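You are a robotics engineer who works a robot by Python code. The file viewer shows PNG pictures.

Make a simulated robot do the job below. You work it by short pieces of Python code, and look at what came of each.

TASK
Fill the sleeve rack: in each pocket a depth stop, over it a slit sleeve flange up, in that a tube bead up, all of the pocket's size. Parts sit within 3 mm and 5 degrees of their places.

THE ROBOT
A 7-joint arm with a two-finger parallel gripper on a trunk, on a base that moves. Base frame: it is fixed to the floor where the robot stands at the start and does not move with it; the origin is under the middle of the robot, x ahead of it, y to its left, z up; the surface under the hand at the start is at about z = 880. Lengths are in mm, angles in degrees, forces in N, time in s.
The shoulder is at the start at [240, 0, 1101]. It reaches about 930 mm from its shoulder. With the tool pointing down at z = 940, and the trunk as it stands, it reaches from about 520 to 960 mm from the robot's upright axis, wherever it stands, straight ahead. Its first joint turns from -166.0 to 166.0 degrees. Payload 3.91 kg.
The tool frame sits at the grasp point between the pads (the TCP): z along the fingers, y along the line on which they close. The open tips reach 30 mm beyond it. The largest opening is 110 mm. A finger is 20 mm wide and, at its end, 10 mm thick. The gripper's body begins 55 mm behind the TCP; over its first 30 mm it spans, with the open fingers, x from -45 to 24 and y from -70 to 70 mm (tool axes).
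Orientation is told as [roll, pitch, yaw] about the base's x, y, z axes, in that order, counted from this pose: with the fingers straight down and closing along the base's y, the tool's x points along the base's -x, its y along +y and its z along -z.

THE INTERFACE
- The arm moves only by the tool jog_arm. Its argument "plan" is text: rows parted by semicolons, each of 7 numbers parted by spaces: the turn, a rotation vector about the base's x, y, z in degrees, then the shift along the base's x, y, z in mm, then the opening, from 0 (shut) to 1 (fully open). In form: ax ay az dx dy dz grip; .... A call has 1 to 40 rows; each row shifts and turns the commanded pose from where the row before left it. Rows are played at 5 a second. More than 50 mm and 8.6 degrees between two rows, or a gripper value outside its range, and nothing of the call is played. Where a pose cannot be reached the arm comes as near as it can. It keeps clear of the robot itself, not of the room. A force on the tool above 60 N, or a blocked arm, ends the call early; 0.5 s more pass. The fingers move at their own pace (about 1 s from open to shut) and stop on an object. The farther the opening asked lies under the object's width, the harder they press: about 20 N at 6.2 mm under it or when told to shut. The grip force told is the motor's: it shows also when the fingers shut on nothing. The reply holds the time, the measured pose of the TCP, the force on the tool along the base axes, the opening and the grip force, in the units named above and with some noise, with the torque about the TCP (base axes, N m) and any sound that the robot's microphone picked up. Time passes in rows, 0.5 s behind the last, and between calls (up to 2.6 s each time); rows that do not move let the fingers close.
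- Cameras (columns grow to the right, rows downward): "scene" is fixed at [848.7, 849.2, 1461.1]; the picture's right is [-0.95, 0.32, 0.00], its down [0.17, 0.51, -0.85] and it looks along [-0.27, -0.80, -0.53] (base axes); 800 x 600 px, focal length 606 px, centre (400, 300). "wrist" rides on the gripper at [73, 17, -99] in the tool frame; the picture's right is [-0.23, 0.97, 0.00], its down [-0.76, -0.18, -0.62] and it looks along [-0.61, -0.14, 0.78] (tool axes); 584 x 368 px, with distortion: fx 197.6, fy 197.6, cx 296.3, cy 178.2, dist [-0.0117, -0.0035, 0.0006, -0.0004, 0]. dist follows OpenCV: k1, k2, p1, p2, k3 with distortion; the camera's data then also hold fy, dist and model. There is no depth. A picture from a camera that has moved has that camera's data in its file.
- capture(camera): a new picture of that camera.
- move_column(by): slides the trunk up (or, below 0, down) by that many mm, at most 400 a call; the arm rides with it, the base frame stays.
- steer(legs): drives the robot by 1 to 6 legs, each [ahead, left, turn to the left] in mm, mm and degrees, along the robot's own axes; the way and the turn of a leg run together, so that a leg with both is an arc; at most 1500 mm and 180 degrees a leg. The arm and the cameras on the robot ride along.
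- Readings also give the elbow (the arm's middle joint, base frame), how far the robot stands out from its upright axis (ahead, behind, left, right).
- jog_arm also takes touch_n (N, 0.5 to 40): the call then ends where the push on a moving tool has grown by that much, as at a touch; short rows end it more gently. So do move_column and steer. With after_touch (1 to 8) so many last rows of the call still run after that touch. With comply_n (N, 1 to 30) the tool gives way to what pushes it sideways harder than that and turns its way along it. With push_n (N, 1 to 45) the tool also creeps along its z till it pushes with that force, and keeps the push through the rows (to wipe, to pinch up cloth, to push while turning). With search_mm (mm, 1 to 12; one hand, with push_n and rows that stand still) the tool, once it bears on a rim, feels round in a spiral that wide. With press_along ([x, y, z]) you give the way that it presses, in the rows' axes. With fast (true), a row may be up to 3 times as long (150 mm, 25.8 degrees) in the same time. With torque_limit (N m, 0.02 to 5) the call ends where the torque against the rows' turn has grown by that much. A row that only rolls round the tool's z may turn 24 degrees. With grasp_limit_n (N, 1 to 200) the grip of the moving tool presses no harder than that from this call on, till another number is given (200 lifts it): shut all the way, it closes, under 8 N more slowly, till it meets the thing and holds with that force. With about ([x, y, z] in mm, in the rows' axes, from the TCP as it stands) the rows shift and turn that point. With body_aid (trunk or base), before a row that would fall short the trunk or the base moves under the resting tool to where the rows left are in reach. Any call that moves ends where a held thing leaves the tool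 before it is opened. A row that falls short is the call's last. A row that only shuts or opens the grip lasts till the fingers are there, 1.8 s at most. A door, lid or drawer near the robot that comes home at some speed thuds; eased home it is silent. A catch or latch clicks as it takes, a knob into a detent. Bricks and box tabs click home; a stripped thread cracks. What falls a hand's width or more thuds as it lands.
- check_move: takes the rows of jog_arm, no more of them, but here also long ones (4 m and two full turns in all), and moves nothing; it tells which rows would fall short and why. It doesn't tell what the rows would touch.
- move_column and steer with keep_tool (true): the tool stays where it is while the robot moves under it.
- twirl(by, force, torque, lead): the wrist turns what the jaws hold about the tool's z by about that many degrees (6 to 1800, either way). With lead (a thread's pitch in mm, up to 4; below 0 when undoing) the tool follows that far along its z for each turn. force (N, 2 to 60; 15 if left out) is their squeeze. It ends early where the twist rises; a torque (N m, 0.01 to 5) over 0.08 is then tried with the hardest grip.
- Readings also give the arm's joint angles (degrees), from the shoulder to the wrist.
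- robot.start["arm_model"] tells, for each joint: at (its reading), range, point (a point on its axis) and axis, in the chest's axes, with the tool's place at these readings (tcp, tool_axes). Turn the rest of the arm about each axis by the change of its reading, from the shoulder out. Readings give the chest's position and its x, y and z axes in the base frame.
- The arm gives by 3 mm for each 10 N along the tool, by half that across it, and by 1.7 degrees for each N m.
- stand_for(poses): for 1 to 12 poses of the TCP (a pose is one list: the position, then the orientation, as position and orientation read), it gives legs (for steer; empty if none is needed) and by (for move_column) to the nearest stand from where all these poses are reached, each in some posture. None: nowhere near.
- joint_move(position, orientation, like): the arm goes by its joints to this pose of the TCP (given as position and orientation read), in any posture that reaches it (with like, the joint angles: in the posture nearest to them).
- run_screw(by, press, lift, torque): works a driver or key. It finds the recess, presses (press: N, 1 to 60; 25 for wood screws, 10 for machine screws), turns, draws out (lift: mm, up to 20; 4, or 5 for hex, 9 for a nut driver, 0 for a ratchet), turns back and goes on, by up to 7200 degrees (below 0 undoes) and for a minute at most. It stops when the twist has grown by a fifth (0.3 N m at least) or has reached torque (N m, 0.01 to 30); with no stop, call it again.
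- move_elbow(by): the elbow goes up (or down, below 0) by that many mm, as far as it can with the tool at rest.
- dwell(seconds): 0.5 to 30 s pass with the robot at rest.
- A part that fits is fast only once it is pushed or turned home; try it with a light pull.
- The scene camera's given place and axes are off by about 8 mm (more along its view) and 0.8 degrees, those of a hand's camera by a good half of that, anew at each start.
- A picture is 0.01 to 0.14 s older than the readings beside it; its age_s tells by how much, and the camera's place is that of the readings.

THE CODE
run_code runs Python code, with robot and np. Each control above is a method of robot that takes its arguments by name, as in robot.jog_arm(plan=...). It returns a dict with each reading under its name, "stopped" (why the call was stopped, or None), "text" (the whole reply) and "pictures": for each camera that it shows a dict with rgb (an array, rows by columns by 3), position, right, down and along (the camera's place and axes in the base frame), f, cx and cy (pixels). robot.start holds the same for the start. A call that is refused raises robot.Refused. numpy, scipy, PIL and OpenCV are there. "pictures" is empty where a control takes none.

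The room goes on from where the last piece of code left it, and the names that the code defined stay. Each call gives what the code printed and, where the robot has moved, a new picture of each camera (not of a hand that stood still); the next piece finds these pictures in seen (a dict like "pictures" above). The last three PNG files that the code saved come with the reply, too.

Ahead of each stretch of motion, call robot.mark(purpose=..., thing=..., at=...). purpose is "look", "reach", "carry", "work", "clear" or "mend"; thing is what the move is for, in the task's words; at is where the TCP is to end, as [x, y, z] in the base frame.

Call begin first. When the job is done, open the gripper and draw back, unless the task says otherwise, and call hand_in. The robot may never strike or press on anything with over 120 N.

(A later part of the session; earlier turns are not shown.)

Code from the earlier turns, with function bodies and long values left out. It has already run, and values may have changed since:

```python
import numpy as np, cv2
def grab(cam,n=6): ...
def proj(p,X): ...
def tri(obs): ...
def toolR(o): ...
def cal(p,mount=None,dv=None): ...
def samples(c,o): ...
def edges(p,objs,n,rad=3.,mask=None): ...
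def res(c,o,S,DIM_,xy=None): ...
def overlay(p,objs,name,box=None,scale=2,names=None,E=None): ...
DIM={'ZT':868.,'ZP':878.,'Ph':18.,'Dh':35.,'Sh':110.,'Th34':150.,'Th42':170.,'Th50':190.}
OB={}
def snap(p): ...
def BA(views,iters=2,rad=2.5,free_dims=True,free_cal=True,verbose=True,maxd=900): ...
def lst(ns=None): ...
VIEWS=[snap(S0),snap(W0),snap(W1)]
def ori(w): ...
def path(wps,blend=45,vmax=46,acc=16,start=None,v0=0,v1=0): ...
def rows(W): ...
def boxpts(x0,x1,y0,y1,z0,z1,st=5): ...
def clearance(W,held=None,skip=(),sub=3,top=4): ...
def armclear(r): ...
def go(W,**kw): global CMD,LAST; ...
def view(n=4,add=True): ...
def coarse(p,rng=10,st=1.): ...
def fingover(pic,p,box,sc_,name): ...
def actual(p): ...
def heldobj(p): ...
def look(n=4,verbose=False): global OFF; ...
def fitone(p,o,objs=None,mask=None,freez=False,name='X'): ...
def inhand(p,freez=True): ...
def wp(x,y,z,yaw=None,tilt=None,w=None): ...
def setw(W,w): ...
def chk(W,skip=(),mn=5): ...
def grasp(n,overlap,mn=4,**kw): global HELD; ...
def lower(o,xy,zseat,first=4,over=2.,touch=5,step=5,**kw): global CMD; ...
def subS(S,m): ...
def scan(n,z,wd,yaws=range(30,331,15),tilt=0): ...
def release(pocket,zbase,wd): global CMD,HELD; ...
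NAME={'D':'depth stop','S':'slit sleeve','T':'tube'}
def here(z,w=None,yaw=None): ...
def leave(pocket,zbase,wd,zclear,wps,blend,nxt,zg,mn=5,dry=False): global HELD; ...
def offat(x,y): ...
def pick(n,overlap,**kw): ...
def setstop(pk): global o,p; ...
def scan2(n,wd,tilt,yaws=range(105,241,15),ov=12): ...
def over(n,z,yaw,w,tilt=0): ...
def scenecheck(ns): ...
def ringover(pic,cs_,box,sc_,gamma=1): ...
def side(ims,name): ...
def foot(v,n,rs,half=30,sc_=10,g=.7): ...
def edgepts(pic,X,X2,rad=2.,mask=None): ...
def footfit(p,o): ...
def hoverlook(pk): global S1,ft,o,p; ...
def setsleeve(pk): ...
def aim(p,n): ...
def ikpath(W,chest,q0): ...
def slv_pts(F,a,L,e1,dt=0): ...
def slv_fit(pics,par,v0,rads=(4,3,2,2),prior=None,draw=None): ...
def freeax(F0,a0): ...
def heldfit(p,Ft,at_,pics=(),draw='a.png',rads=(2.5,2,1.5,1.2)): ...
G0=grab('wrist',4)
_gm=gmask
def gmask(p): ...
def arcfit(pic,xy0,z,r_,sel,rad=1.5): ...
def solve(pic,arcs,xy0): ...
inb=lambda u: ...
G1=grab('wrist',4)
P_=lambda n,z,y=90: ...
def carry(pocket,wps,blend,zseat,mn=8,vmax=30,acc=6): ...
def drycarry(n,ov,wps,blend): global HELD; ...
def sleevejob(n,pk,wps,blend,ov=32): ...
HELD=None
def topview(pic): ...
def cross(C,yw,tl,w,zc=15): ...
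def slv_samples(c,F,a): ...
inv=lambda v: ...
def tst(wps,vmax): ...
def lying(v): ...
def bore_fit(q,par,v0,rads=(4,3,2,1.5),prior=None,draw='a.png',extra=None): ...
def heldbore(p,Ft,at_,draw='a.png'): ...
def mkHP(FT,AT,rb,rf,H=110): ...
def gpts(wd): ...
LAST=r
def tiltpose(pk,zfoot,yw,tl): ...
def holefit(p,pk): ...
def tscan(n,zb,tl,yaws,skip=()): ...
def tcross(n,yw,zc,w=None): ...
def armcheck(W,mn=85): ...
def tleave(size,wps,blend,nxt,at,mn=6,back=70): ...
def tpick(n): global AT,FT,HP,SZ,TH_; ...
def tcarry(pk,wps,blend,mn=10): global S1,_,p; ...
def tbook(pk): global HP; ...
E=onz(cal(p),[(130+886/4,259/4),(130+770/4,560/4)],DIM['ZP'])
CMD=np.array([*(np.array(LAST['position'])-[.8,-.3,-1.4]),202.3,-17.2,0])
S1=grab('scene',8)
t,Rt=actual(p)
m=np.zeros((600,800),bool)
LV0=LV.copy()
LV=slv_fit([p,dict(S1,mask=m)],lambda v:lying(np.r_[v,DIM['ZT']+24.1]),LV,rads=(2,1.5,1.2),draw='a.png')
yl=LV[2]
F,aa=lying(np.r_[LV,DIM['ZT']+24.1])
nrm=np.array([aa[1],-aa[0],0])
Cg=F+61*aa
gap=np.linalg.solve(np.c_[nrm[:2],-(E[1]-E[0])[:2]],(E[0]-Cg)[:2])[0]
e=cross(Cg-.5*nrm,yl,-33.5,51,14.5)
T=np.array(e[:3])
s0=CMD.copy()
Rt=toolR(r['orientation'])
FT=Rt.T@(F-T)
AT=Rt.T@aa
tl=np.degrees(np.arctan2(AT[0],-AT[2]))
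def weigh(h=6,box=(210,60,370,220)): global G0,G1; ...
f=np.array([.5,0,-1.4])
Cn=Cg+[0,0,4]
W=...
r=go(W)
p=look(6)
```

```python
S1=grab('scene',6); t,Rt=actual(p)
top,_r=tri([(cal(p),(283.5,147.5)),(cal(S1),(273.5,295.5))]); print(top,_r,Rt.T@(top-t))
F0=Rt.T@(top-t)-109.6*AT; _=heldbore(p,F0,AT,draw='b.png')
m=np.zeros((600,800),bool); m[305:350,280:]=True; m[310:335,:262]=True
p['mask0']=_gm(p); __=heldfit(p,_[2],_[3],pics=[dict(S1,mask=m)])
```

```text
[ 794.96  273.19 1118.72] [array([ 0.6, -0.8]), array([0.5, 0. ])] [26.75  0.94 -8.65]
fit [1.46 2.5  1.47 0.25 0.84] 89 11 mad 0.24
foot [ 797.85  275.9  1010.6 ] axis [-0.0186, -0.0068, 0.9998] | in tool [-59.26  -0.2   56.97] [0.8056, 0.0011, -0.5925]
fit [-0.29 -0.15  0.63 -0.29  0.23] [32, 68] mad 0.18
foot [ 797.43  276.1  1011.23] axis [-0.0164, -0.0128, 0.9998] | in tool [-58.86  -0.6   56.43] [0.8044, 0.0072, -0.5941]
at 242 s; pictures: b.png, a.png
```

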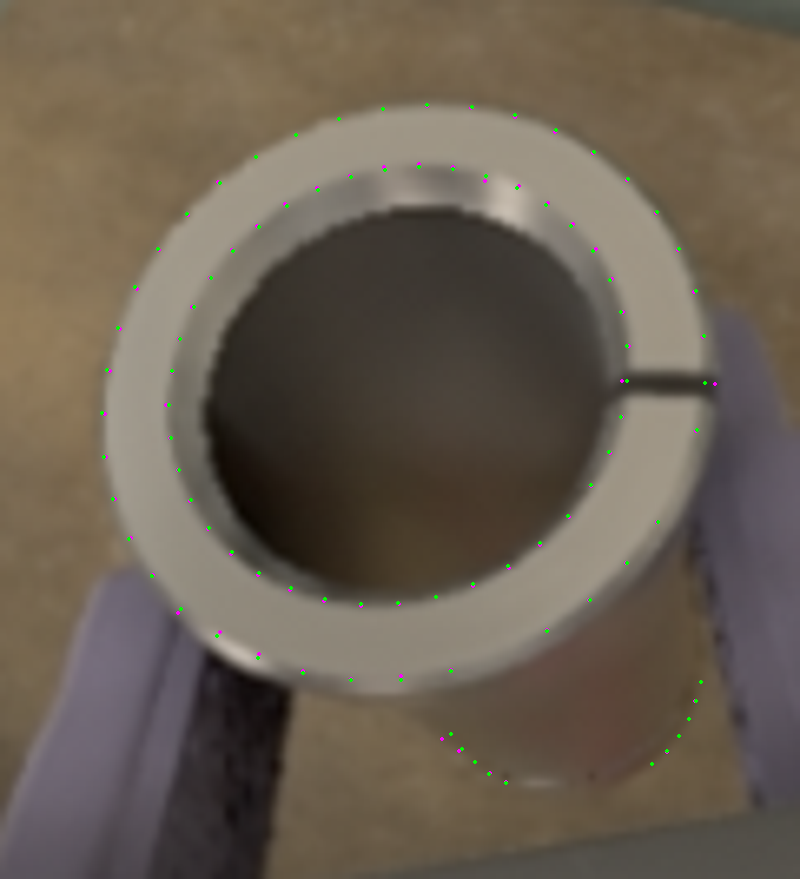

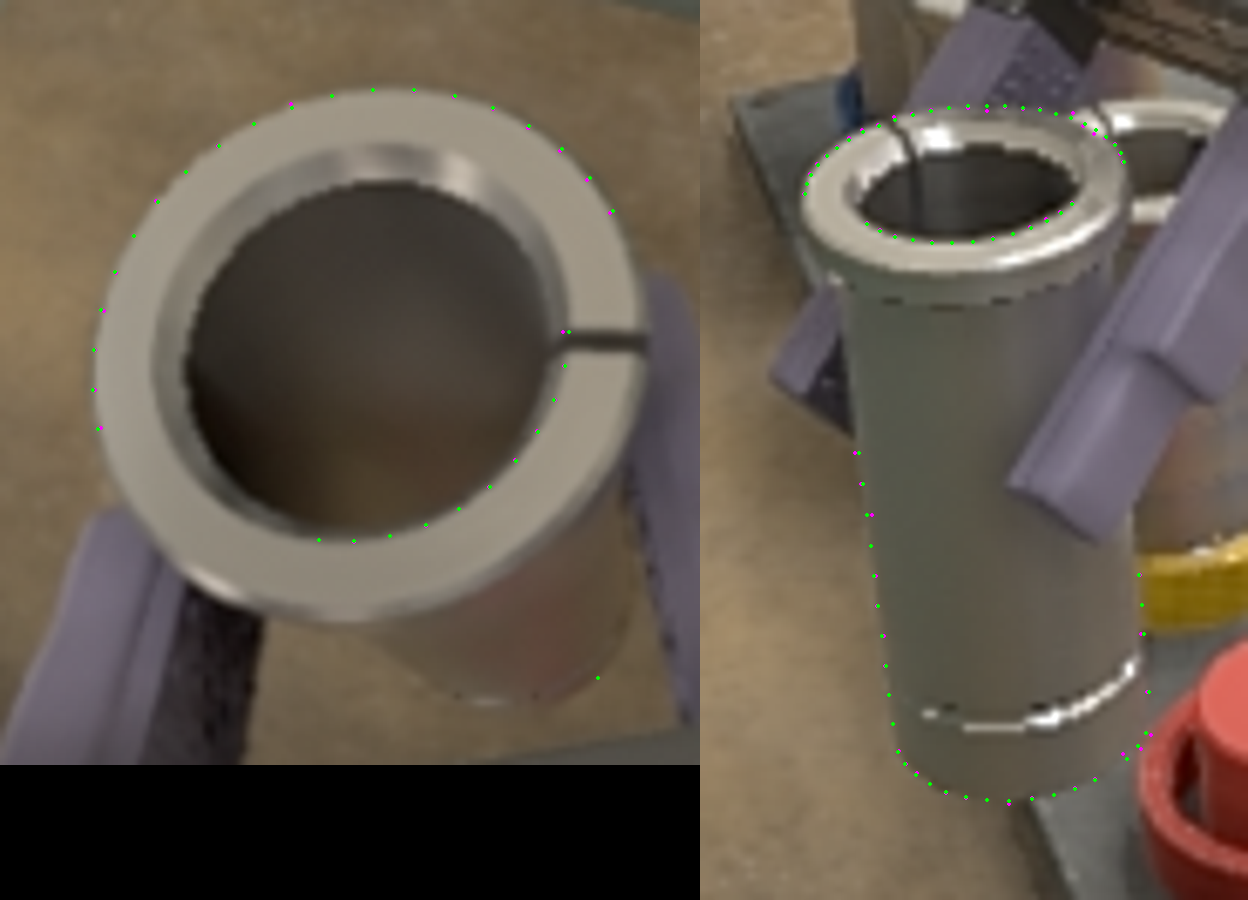

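```python
FT=(_[2]+__[2])/2; AT=(_[3]+__[3])/2; HP=mkHP(FT,AT,22.5,26); tl=np.degrees(np.arctan2(AT[0],-AT[2]))-.2; print(tl); OFF=np.array([.3,-.6,-.8])
e=tiltpose('Y1',1026,222,tl)
W=path([[755,170,e[2],220,tl,0],e,tiltpose('Y1',942,222,tl)],blend=[50,30],vmax=30,acc=6); chk(W,mn=10); armcheck(W)
robot.mark(purpose='mend',thing='slit sleeve 34',at=[float(v) for v in tiltpose('Y1',DIM['ZP'],222,tl)[:3]])
r=go(W); assert not r['stopped']; print(r['joint angles'])
p=look(6); VIEWS.pop(); _=heldbore(p,FT,AT); t,Rt=actual(p); print('by grasp',t+Rt@FT,(Rt@AT).round(4).tolist(),OB['Y1']['xy']); overlay(p,p['objs'],'b.png',None,2)
xy=OB['Y1']['xy']; zr=DIM['ZP']+DIM['Ph']; F_=t+Rt@FT
ringover(p,[(F_[:2],F_[2],22,(0,255,0)),(xy,zr,29.3,(0,255,255)),(xy,zr-1.5,22.6,(0,255,255))],(270,160,350,222),13,.8).save('c.png')
```

```text
53.409157287742175
21 rows [('y1/held', 17.6, 21.0), ('SC/held', 25.6, 9.3), ('SG/held', 25.8, 13.3), ('SE/held', 26.2, 13.0)] every row is in reach
arm (165, 'TD') [ -30.  110.  102.  138.  113.  113. -147.    0.  585.  120. 1284.]
t 246.8 cmd [ 654.67  -99.92 1024.02  222.     53.41] err [1.33 0.32 0.88] [0.6, 53.3, -138.0] F [0.3, -0.5, -5.2] T [-0.01, 0.06, -0.01] w 43.9 20.2 | elbow [581.1, 121.5, 1282.4] chest z 1163.4 arm (166, 'TD')  {"joints allow a turn about the tool's z of": [320.0, -20.0]}
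[-30.4, 110.9, 101.7, 138.3, 113.1, 112.0, -146.6]
campose [ 1.68 -0.53  2.26] [   0.54   53.3  -138.26]
off [ 1.03 -0.56  0.73] rpy [   0.57   53.27 -138.11] dv [-0.47 -0.45 -0.83 -0.02  0.02  0.02] n 388 mad 0.13 mount [ 3.7   2.32 -4.61 -0.34 -0.01 -0.42]
fit [-0.62 -0.33  0.09 -0.39 -0.54] 87 8 mad 0.13
foot [662.12 -94.42 943.61] axis [0.0138, 0.0097, 0.9999] | in tool [-59.76  -0.78  55.59] [0.8114, 0.0078, -0.5844]
by grasp [663.35 -93.83 943.51] [0.0032, 0.0052, 1.0] [662.38 -93.19]
at 247 s; pictures: scene, wrist, a.png, b.png, c.png
```

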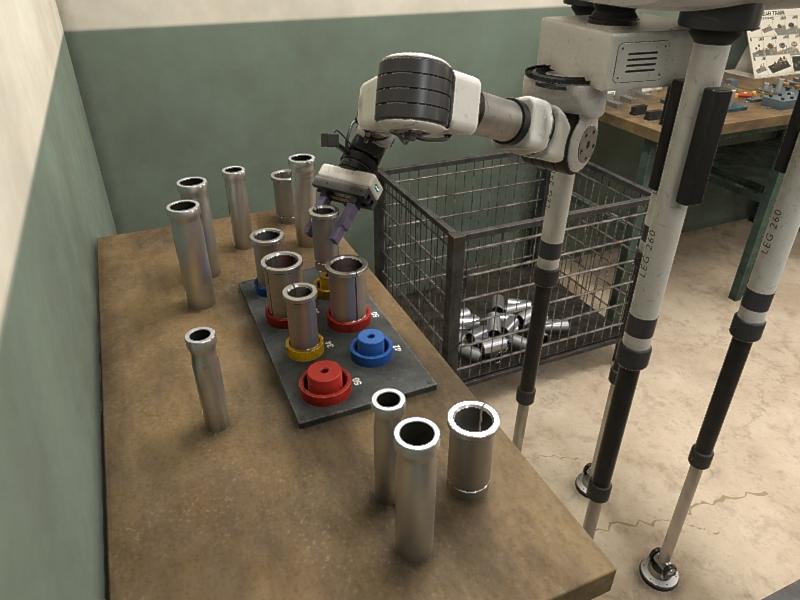

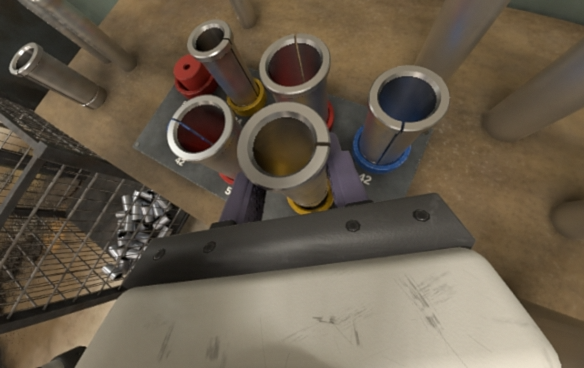

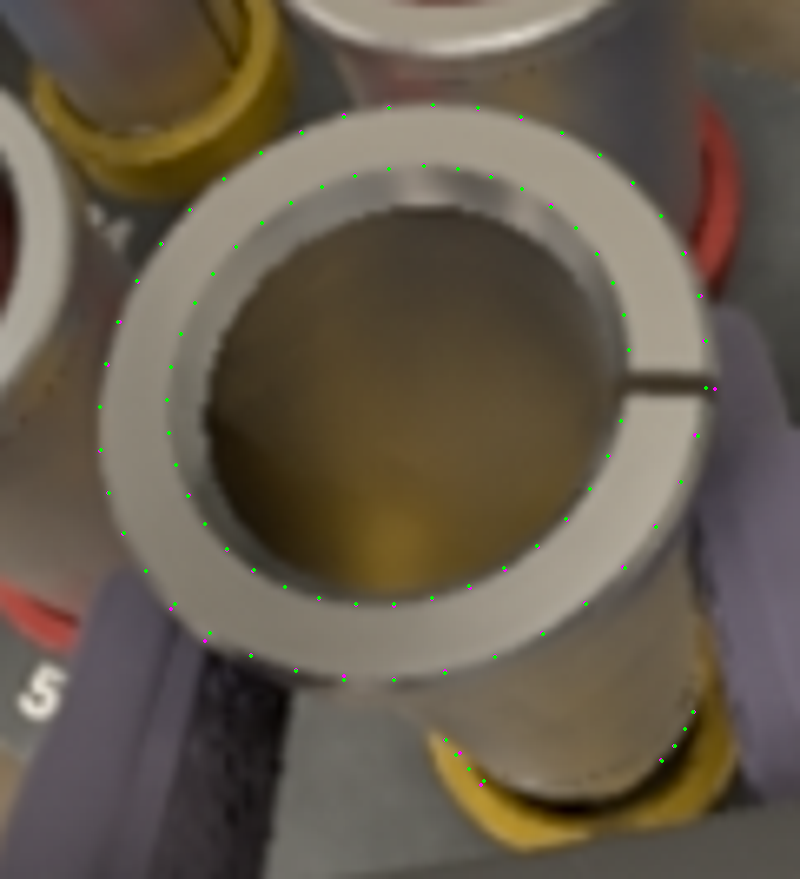

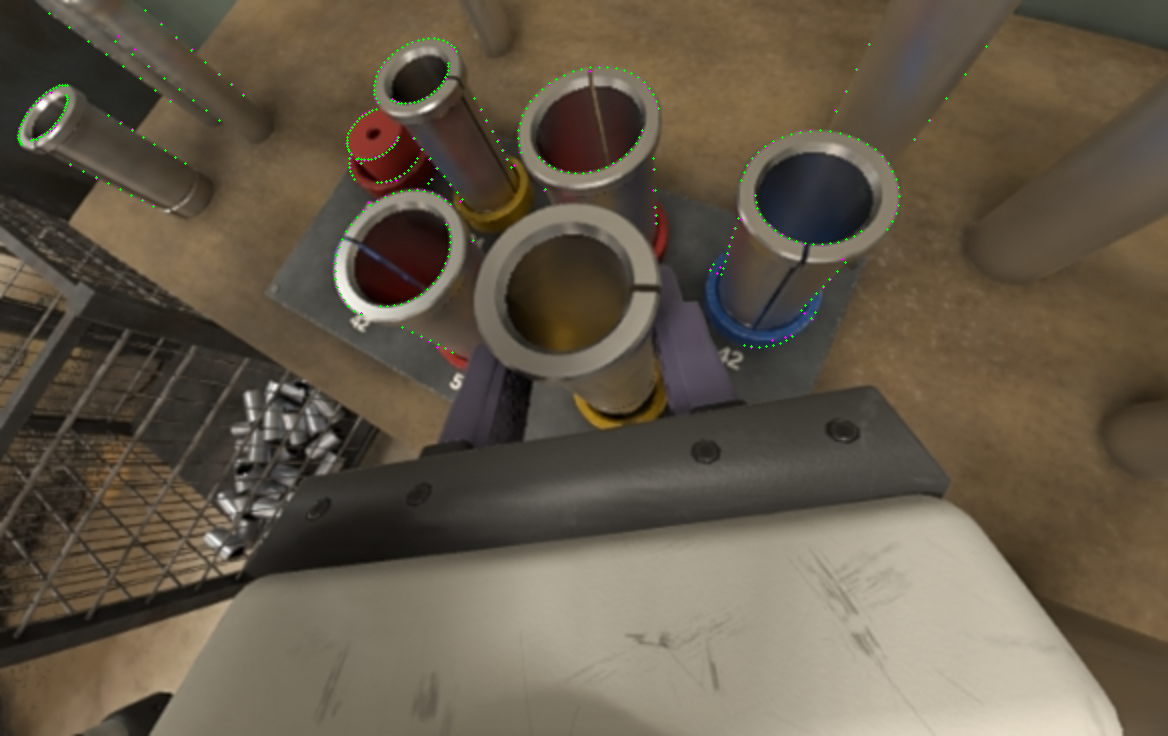

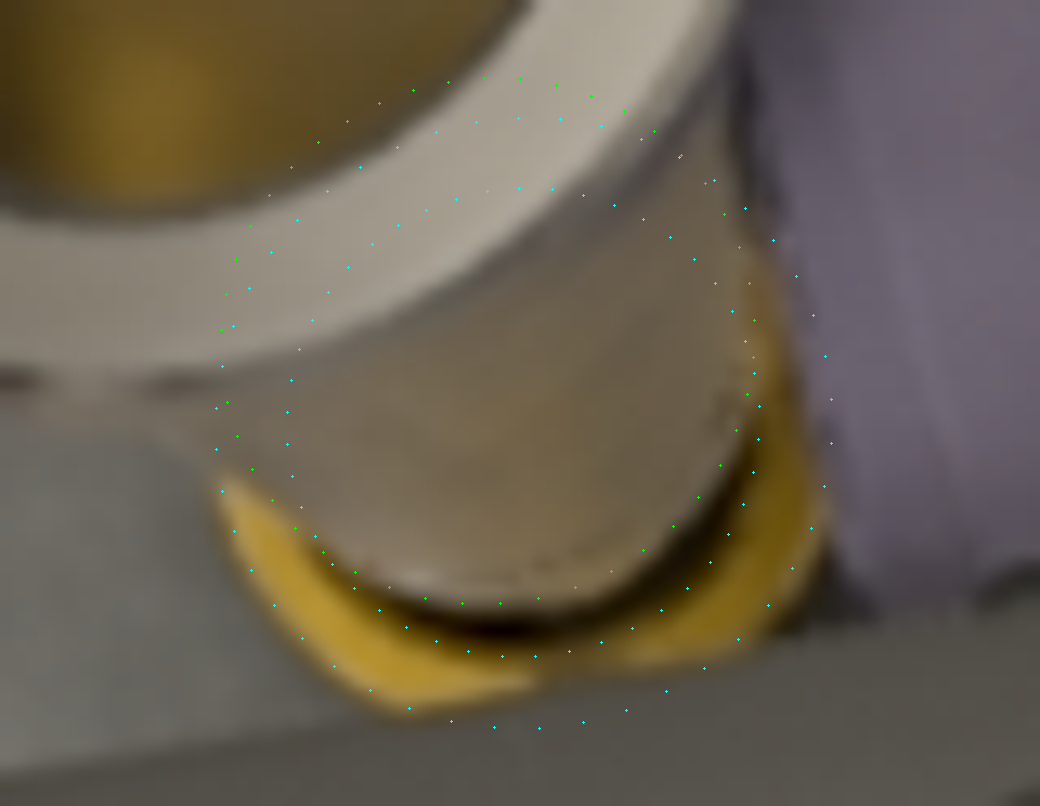

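```python
import inspect
r=lower(dict(xy=np.array([662.7,-94.3]),base=943.55),OB['Y1']['xy'],DIM['ZP'],step=4.5,touch=14,over=4)
print(CMD)
```

```text
shift [-0.32  1.11]
t 249.7 cmd [654.35 -98.81 968.38 222.    53.41] err [1.25 1.11 4.52] [0.5, 53.8, -138.1] F [0.2, -2.3, 6.5] T [0.15, 0.0, 0.0] w 43.9 19.0 | elbow [598.3, 99.5, 1270.0] chest z 1164.3 arm (150, 'TD')  {"joints allow a turn about the tool's z of": [330.0, -20.0]}
above seat -0.2
[654.35 -98.81 968.38 222.    53.41   0.  ]
at 250 s; pictures: scene, wrist
```

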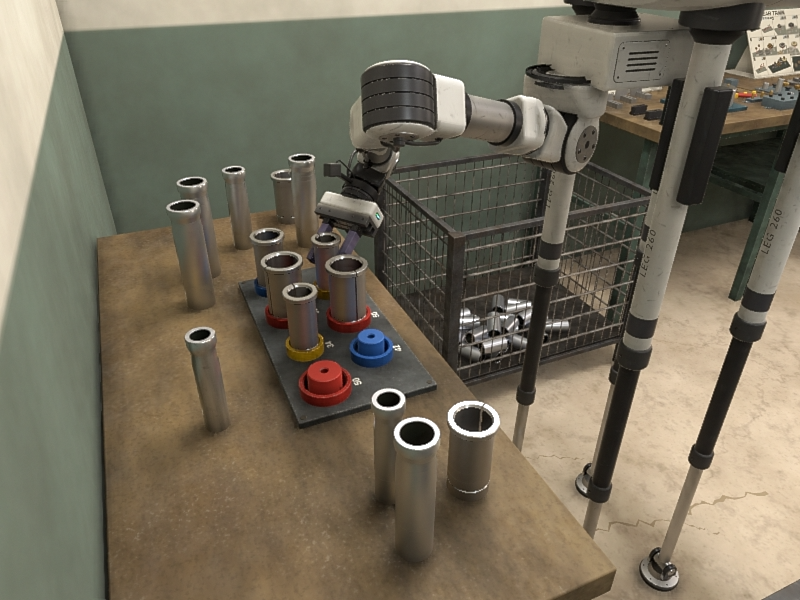

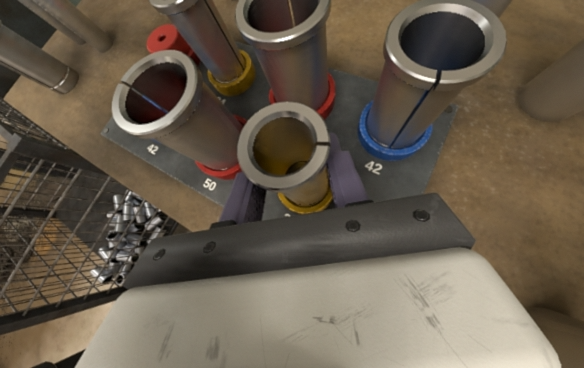

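```python
import dis
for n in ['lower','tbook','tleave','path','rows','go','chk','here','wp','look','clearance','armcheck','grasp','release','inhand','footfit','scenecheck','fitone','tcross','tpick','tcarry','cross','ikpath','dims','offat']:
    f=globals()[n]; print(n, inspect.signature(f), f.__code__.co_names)
dis.dis(tleave)
```

```text
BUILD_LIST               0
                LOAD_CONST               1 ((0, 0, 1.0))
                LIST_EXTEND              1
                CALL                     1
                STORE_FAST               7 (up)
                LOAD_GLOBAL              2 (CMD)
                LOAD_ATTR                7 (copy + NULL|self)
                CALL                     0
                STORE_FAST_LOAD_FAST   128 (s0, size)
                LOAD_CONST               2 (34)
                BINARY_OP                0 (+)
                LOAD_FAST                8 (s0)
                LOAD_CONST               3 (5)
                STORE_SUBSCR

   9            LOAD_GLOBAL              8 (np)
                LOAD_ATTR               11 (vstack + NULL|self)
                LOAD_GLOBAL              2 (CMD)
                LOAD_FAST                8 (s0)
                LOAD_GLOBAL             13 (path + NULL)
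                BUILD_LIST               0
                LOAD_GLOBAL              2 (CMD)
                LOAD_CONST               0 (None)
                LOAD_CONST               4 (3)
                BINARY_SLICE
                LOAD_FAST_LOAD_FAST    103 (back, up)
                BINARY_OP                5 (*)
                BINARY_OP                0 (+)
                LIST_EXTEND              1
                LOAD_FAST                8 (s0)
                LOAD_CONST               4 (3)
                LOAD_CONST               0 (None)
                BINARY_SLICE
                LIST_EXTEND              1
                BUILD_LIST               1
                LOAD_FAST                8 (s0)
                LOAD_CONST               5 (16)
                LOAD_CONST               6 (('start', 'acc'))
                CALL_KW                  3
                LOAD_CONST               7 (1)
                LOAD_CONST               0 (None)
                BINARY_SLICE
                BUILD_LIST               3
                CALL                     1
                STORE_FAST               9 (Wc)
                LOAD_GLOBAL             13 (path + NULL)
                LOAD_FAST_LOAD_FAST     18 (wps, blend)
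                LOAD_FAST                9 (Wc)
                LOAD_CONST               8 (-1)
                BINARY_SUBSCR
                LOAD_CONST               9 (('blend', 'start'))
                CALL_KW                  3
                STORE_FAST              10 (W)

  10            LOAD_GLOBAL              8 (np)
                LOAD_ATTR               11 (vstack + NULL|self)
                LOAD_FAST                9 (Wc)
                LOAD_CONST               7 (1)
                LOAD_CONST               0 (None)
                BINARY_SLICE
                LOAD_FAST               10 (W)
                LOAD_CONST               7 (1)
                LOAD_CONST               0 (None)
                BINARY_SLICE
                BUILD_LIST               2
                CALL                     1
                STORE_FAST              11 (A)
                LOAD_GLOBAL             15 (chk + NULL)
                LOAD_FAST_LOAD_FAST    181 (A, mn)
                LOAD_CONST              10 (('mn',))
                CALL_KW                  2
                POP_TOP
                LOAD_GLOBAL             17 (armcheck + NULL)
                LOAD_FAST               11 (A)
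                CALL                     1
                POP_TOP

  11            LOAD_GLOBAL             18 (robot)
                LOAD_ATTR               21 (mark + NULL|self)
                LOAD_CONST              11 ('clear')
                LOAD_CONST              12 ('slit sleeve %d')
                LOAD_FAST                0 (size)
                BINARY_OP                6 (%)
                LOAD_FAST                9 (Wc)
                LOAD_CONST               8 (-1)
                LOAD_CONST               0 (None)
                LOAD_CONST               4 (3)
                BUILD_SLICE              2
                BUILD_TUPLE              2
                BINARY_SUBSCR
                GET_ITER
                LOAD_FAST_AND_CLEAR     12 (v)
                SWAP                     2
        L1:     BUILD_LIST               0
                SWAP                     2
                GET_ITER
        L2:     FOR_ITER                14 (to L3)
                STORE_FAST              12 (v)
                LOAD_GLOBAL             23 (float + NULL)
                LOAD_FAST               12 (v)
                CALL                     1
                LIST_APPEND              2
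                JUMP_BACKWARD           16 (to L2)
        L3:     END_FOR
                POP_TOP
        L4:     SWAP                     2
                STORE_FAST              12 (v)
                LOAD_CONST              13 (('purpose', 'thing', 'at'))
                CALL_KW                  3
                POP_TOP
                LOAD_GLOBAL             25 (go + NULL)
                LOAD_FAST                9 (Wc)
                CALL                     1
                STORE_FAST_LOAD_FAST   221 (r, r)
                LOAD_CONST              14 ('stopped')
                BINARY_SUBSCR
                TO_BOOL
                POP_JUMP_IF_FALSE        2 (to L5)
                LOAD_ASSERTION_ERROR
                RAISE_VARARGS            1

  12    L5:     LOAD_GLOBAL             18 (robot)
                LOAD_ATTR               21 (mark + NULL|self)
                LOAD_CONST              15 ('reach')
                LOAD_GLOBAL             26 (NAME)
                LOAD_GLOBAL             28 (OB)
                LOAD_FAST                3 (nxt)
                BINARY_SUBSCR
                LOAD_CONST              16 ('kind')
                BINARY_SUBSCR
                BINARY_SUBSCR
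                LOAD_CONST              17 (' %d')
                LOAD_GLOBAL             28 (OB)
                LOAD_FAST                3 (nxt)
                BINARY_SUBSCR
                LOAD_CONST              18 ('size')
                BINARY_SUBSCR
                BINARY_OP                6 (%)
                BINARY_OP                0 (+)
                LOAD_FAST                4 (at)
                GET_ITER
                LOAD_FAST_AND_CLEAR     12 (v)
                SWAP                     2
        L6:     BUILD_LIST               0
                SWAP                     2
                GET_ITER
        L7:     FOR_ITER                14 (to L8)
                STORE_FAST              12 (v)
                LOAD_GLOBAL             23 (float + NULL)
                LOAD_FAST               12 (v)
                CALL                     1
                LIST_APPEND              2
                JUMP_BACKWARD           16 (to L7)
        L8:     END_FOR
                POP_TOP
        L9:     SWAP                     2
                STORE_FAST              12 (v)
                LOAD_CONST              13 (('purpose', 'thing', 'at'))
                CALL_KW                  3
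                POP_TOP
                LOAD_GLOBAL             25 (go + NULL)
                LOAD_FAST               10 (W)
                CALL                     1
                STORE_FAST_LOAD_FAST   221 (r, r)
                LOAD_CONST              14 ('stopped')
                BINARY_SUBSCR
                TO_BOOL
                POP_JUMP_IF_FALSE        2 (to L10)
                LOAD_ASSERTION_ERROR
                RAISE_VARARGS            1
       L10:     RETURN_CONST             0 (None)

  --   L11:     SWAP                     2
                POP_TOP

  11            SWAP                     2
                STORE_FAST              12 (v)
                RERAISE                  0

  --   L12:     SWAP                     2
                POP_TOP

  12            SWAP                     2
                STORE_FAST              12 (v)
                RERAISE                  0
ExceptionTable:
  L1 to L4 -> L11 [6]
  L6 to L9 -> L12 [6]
at 250 s; pictures: none, as the robot has not moved
```

```python
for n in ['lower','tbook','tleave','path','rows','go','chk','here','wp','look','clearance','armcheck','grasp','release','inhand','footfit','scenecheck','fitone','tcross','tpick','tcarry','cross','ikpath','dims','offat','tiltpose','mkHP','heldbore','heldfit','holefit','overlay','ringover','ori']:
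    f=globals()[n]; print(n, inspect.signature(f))
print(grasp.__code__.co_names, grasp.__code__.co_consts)
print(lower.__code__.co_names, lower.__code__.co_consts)
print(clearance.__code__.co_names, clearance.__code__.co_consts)
print(DIM, NAME)
scan('SF',985,100)
```

```text
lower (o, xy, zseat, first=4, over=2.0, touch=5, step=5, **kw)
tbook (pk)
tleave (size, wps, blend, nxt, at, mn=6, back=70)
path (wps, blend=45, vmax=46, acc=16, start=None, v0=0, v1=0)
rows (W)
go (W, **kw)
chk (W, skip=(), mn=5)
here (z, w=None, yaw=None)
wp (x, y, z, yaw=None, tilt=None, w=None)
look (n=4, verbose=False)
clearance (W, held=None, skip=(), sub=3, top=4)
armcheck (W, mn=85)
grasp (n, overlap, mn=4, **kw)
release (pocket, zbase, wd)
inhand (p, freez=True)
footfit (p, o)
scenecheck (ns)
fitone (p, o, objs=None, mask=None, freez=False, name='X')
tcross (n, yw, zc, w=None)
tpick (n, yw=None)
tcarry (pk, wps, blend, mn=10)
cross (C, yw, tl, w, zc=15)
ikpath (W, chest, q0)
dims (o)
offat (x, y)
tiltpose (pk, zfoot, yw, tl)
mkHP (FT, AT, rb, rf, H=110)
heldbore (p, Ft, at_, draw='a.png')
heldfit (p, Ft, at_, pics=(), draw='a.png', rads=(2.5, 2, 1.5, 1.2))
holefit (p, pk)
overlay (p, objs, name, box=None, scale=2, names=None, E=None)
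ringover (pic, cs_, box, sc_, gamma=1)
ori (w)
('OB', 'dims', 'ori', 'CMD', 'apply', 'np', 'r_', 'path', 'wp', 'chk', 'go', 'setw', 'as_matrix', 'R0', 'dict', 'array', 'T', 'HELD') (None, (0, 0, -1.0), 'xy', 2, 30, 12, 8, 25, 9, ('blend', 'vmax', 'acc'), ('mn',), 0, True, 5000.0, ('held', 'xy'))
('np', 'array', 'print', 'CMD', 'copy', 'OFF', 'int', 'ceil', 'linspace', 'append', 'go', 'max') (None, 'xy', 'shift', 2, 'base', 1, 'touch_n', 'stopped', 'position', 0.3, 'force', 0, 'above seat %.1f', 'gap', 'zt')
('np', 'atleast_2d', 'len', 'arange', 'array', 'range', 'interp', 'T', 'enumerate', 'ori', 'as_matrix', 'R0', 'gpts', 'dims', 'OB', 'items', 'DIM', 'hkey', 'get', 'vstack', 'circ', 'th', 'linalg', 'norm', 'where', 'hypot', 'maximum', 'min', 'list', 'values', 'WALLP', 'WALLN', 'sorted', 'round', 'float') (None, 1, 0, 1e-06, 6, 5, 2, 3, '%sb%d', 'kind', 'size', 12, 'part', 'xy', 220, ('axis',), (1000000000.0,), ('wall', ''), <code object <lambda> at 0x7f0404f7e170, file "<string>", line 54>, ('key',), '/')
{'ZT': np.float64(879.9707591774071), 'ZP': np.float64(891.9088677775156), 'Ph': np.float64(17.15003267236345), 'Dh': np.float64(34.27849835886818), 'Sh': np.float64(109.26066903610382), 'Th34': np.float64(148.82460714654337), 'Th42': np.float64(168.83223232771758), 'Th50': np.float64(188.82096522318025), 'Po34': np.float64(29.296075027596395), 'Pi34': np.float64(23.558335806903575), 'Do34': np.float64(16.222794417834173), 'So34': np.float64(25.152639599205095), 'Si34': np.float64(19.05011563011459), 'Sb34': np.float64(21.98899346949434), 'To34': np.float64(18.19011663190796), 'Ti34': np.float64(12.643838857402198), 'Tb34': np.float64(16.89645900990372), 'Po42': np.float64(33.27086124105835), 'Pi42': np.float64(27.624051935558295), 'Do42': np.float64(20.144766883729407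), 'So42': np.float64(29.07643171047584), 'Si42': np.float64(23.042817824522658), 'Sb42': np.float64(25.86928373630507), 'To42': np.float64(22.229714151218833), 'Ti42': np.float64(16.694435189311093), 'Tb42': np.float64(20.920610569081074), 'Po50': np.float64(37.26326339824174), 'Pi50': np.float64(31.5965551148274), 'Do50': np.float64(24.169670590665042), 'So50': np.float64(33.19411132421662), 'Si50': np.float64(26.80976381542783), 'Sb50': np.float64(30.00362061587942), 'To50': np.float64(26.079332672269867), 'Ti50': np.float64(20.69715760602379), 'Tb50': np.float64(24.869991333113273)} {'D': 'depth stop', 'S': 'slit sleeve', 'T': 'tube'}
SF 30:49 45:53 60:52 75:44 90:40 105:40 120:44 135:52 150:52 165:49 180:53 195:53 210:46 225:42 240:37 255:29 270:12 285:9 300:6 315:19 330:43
at 250 s; pictures: none, as the robot has not moved
```

```python
TH_='SB'; tbook('Y1'); print(OB['SB'],HP is None,HELD)
h=over('SF',1036,170,96)
wps=[wp(610,-160,1135,yaw=205,tilt=30,w=80), wp(h[0],h[1],1135,yaw=170,tilt=0,w=96), h]
tleave(34,wps,60,'SF',[*OB['SF']['xy'],983.])
p=look(); aim(p,'SF'); print(OFF)
overlay(p,p['objs'],'a.png',(190,40,410,260),4)
```

```text
{'kind': 'S', 'size': 34, 'xy': array([662.38, -93.19]), 'base': 'ZP', 'placed': 'Y1'} True None
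19 rows [('SB/fing', 7.6, 1.3), ('SF/fing', 21.9, 19.0), ('SB/body', 23.2, 0.0), ('SG/fing', 24.1, 0.0)] every row is in reach
arm (148, 'TD') [   9.   95.   84.   78.   87.   97.  -77.    0.  619. -110. 1197.]
t 252.6 cmd [ 612.58 -136.42 1010.11  222.     53.41] err [1.52 0.12 0.99] [0.6, 53.8, -138.1] F [0.1, 0.2, -0.2] T [0.0, 0.0, 0.0] w 67.6 0.0 | elbow [599.5, 56.1, 1301.5] chest z 1162.4 arm (174, 'TD')  {"joints allow a turn about the tool's z of": [330.0, -10.0]}
t 255.9 cmd [ 672.37 -465.34 1036.    170.      0.  ] err [1.33 0.44 0.9 ] [0.7, 0.1, 169.9] F [-0.1, -0.6, 0.5] T [0.03, 0.0, 0.01] w 93.9 0.0 | elbow [618.4, -106.2, 1218.0] chest z 1162.4 arm (159, 'TD')  {"joints allow a turn about the tool's z of": [240.0, -90.0]}
campose [ 1.61 -1.37 -0.19] [  0.77   0.06 170.  ]
off [ 1.61 -0.19  0.06] rpy [  0.74   0.06 169.98] dv [ 0.14  0.27 -0.29 -0.01  0.02  0.03] n 286 mad 0.13 mount [ 3.91  2.32 -4.61 -0.34 -0.01 -0.43]
SF model [ 672.75 -466.48] this view [ 672.71 -466.51] 62 mad 0.13
[ 1.61 -0.19  0.06]
at 256 s; pictures: scene, wrist, a.png
```

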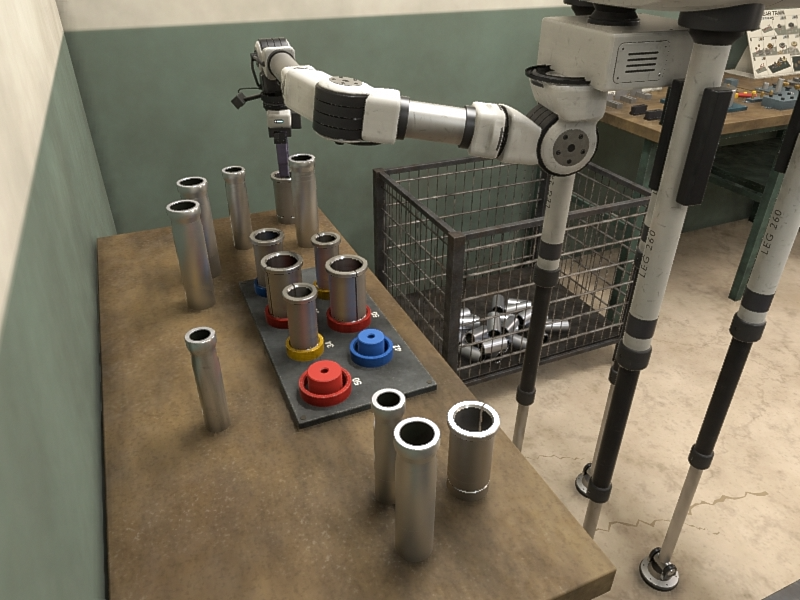

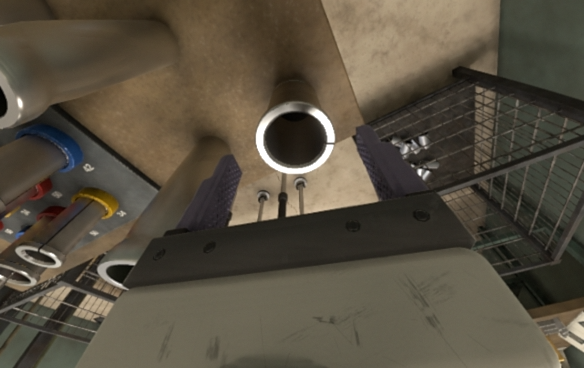

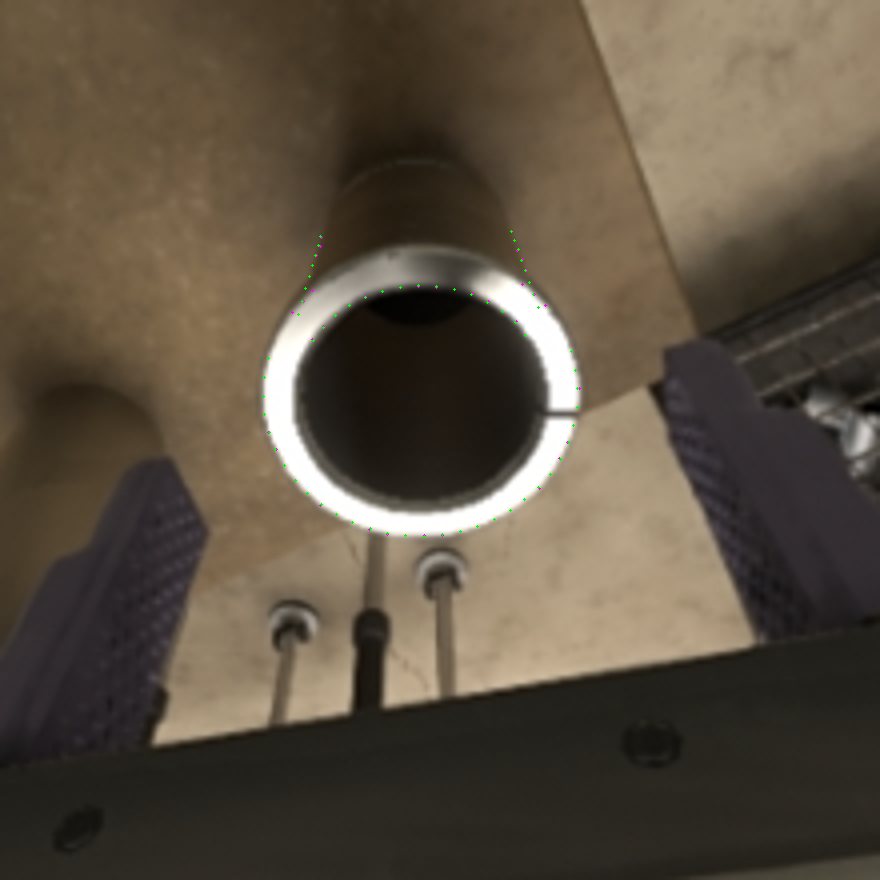

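```python
def wSF(d):
    e=over('R3',945+d,170,0)
    return [[672.5,-465,912+d,170,0,0],[711,-405,945+d,168,0,0],[734,-295,985+d,168,0,0],[735,-235,1019+d,170,0,0],[e[0],e[1],1019+d,170,0,0],e]
drycarry('SF',28,wSF,35)
pick('SF',28); r=weigh(); print(r['text'])
```

```text
dry [('TD/part', 10.2, 5.7), ('TE/part', 15.4, 5.7), ('SA/part', 17.9, 9.7), ('SE/part', 17.9, 12.3)] every row is in reach
5 rows [('SF/fing', 14.7, 3.0), ('TD/fing', 46.6, 0.0), ('TD/body', 50.1, 2.7), ('SF/body', 56.9, 5.0)] every row is in reach
t 258.8 cmd [ 671.09 -466.32  991.12  170.      0.  ] err [ 0.61 -0.38  0.18] [0.8, 0.2, 170.1] F [-0.4, 0.5, 0.5] T [-0.18, 0.02, 0.02] w 68.0 20.2 | elbow [620.7, -104.8, 1192.6] chest z 1162.6 arm (125, 'TD')  {"joints allow a turn about the tool's z of": [250.0, -90.0]}
t 259.7 cmd [ 671.09 -466.32  997.12  170.      0.  ] err [ 1.31 -1.08 -1.62] [0.5, 0.0, 170.1] F [-0.1, 1.0, -7.2] T [0.0, 0.05, -0.02] w 68.0 20.3 | elbow [624.7, -106.3, 1192.1] chest z 1162.5 arm (128, 'TD')  {'mean force': [-0.28, 0.11, -6.62], "joints allow a turn about the tool's z of": [250.0, -90.0]}
t: 259.7
position: [672.4, -467.4, 995.5]
orientation: [0.5, 0.0, 170.1]
force: [-0.1, 1.0, -7.2]
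mean force: [-0.28, 0.11, -6.62]
torque: [0.0, 0.05, -0.02]
grip_width: 68.0
finger_force: 20.3
joint angles: [8.4, 94.7, 90.0, 79.1, 85.3, 90.3, -77.7]
elbow: [624.7, -106.3, 1192.1]
joints allow a turn about the tool's z of: [250.0, -90.0]
trunk travel left (down, up): [-678.0, 4.0]
robot x, y, heading: [33.2, -20.4, -0.1]
stands out: [738.0, 340.0, 340.0, 506.0]
chest position: [171.6, -18.6, 1162.5]
chest axes: [[1.0, -0.0014, -0.0006], [0.0014, 1.0, 0.0004], [0.0005, -0.0004, 1.0]]
at 260 s; pictures: scene, wrist, w.png
```

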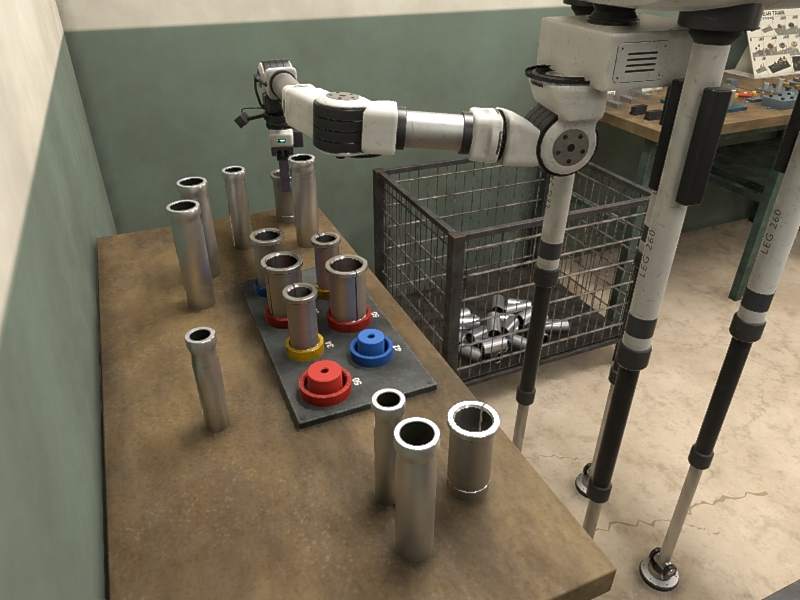

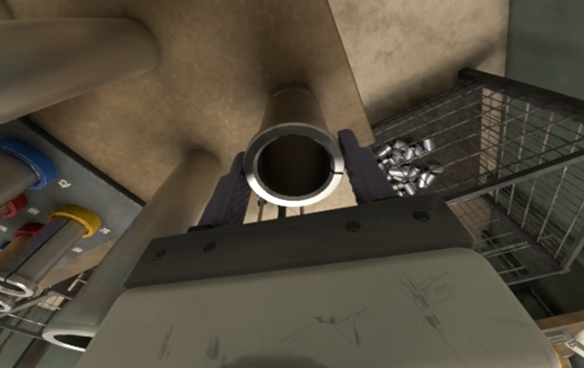

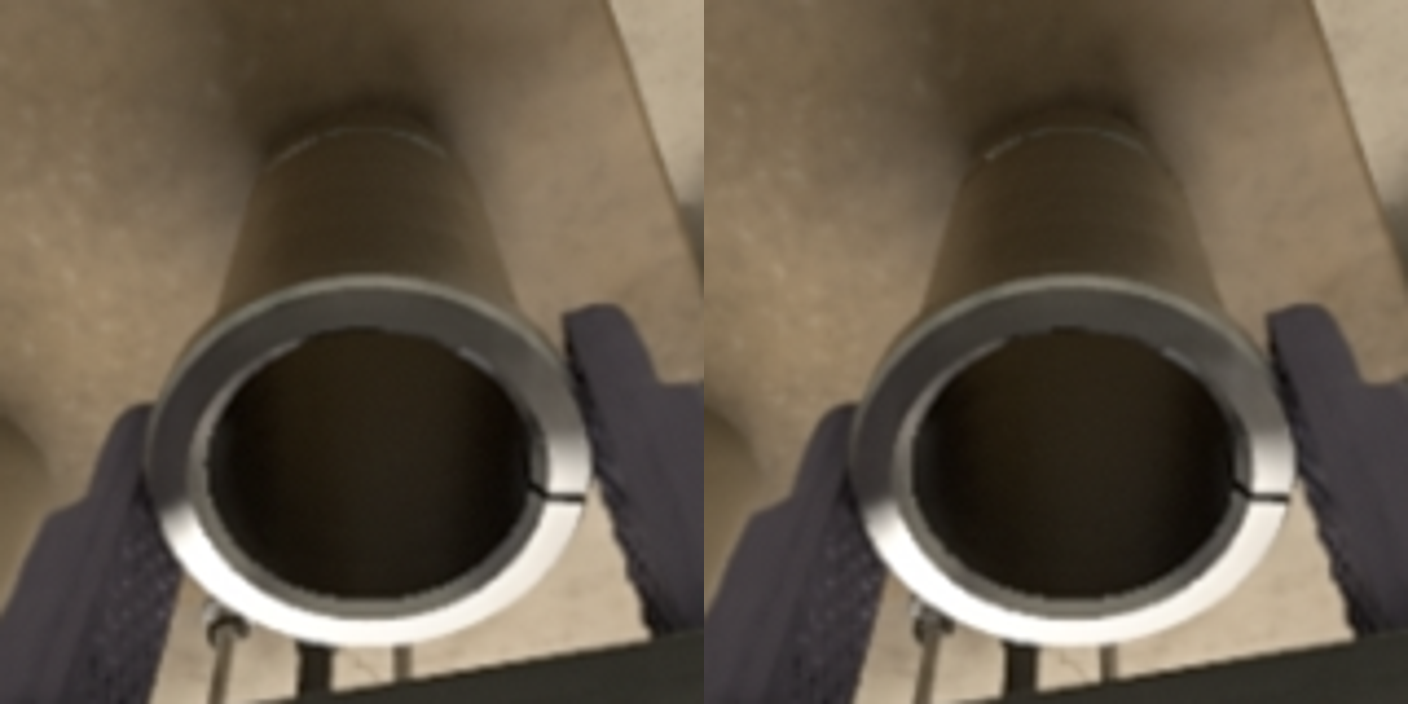

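```python
d=HELD[1]; w=wSF(d); w[1][0]+=1; w[2][0]+=1
print(len(path(w,blend=35,vmax=30,acc=6)))
carry('R3',w,35,DIM['ZP'])
hoverlook('R3'); print(ft)
```

```text
32
31 rows [('TD/part', 11.1, 8.0), ('TE/part', 14.1, 8.0), ('SA/part', 17.9, 14.0), ('SE/part', 17.9, 17.3)] every row is in reach
t 266.4 cmd [ 728.78  177.27 1056.27  170.      0.  ] err [ 2.82 -0.97  0.03] [0.5, 0.0, 170.1] F [0.0, 0.0, -6.0] T [0.02, -0.01, 0.02] w 68.0 20.2 | elbow [400.8, 315.0, 1221.8] chest z 1162.2 arm (266, 'TA')  {"joints allow a turn about the tool's z of": [190.0, -160.0]}
campose [ 2.51 -0.89 -1.22] [  0.48   0.01 170.02]
off [ 2.61 -0.44 -0.35] rpy [  0.44  -0.01 170.04] dv [-0.05  0.49  0.25  0.05  0.   -0.02] n 366 mad 0.13 mount [ 3.94  2.29 -4.61 -0.34 -0.   -0.43]
in hand (tool) [  0.82  -1.06 111.26] expected [  0.     0.   111.27] n 41 mad 0.46
top [732.21 176.89] 944.6559073678922 pocket [729.74 176.35] [727.48 176.8 ]
foot - top [-0.26 -0.24] (toward cam -0.14) n 37 mad 0.32
[-0.26 -0.24]
at 266 s; pictures: scene, wrist, b.png
```

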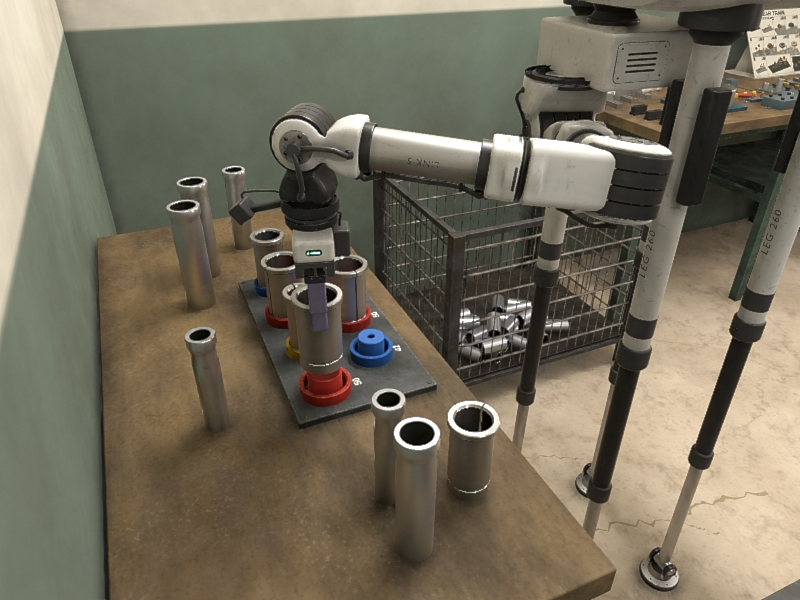

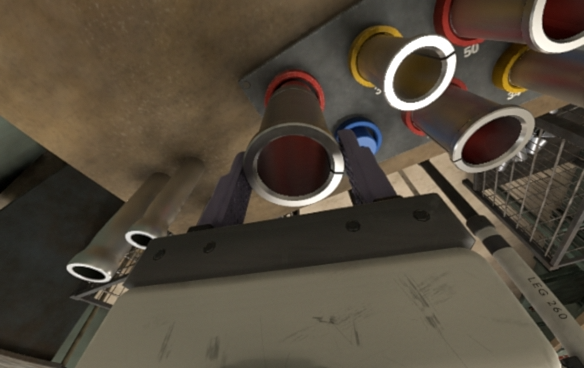

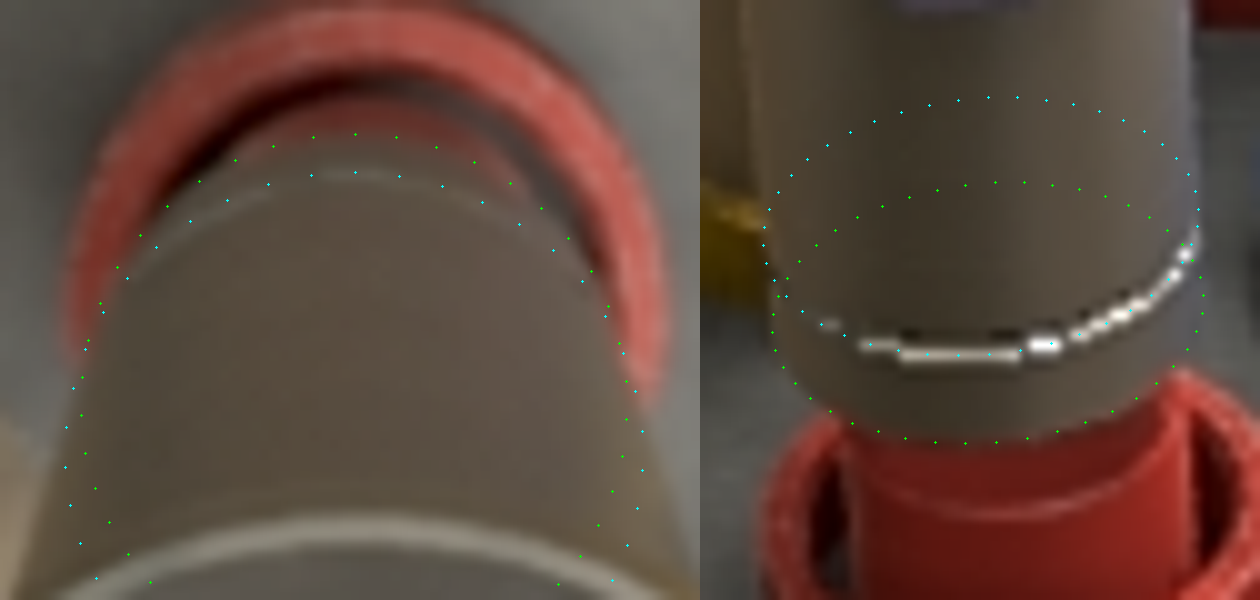

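```python
r=setsleeve('R3')
scan('SD',991,86,yaws=range(90,231,10)); scan('B2',1003,78,yaws=range(90,231,10))
```

```text
shift [-1.9  -0.51]
t 269.3 cmd [726.88 176.76 999.43 170.     0.  ] err [ 2.12 -0.16  4.67] [0.5, 0.1, 170.1] F [0.6, 0.3, 4.4] T [-0.2, 0.03, -0.06] w 68.0 20.0 | elbow [396.1, 318.9, 1198.8] chest z 1162.6 arm (224, 'SC')  {"joints allow a turn about the tool's z of": [190.0, -150.0]}
above seat 1.0
SD 90:17 100:20 110:24 120:27 130:26 140:25 150:24 160:27 170:34 180:44 190:37 200:32 210:32 220:28 230:24
B2 90:26 100:32 110:40 120:49 130:42 140:32 150:24 160:18 170:15 180:15 190:15 200:15 210:18 220:24 230:23
at 269 s; pictures: scene, wrist
```

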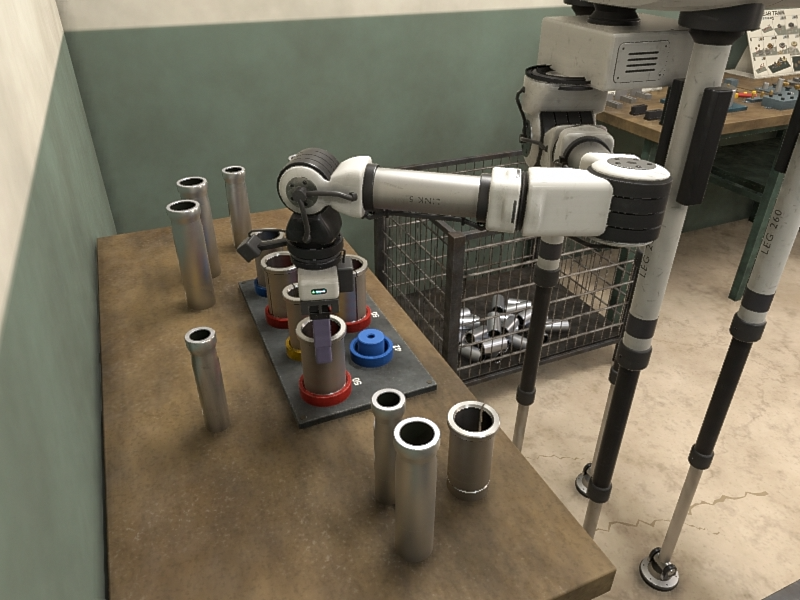

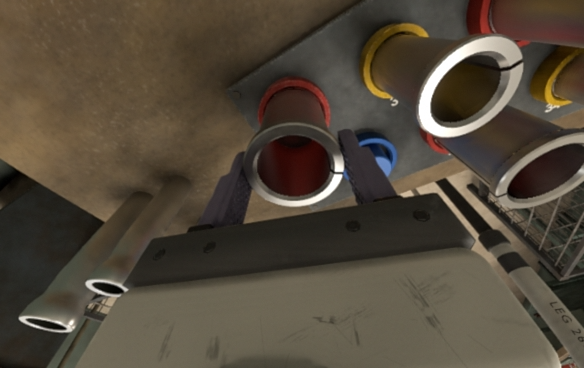

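```python
h=over('SD',1036,177,88)
leave('R3','ZP',86,1044,[[625,290,1046,175,0,88],h],50,'SD',991.)
p=look(); aim(p,'SD'); print(OFF)
overlay(p,p['objs'],'a.png',(190,40,410,260),3)
```

```text
12 rows [('SF/fing', 9.7, 0.0), ('SD/fing', 18.3, 10.7), ('SC/fing', 20.1, 0.0), ('TA/fing', 40.1, 8.0)] every row is in reach
t 271.4 cmd [ 726.88  176.76 1044.    170.      0.  ] err [2.62 0.04 1.4 ] [0.5, 0.0, 170.1] F [-0.4, -0.4, 0.8] T [-0.03, 0.01, 0.0] w 85.8 0.0 | elbow [393.7, 315.1, 1221.4] chest z 1162.3 arm (244, 'SF')  {"joints allow a turn about the tool's z of": [190.0, -160.0]}
t 273.7 cmd [ 599.84  393.54 1036.    177.      0.  ] err [ 1.06  0.66 -0.6 ] [0.7, 0.2, 176.8] F [0.5, -0.2, -1.0] T [0.03, -0.01, 0.01] w 88.8 0.1 | elbow [246.8, 338.4, 1206.8] chest z 1162.3 arm (210, 'TB')  {"joints allow a turn about the tool's z of": [160.0, -180.0]}
campose [ 1.82 -1.09 -1.28] [  0.81   0.19 176.87]
off [ 1.35  0.29 -0.14] rpy [  0.79   0.18 176.86] dv [-0.09  0.5   0.8  -0.03  0.02  0.02] n 168 mad 0.25 mount [ 3.93  2.26 -4.61 -0.34 -0.01 -0.43]
SD model [601.06 392.73] this view [601.07 392.88] 61 mad 0.25
[ 1.35  0.29 -0.14]
at 274 s; pictures: scene, wrist, a.png
```

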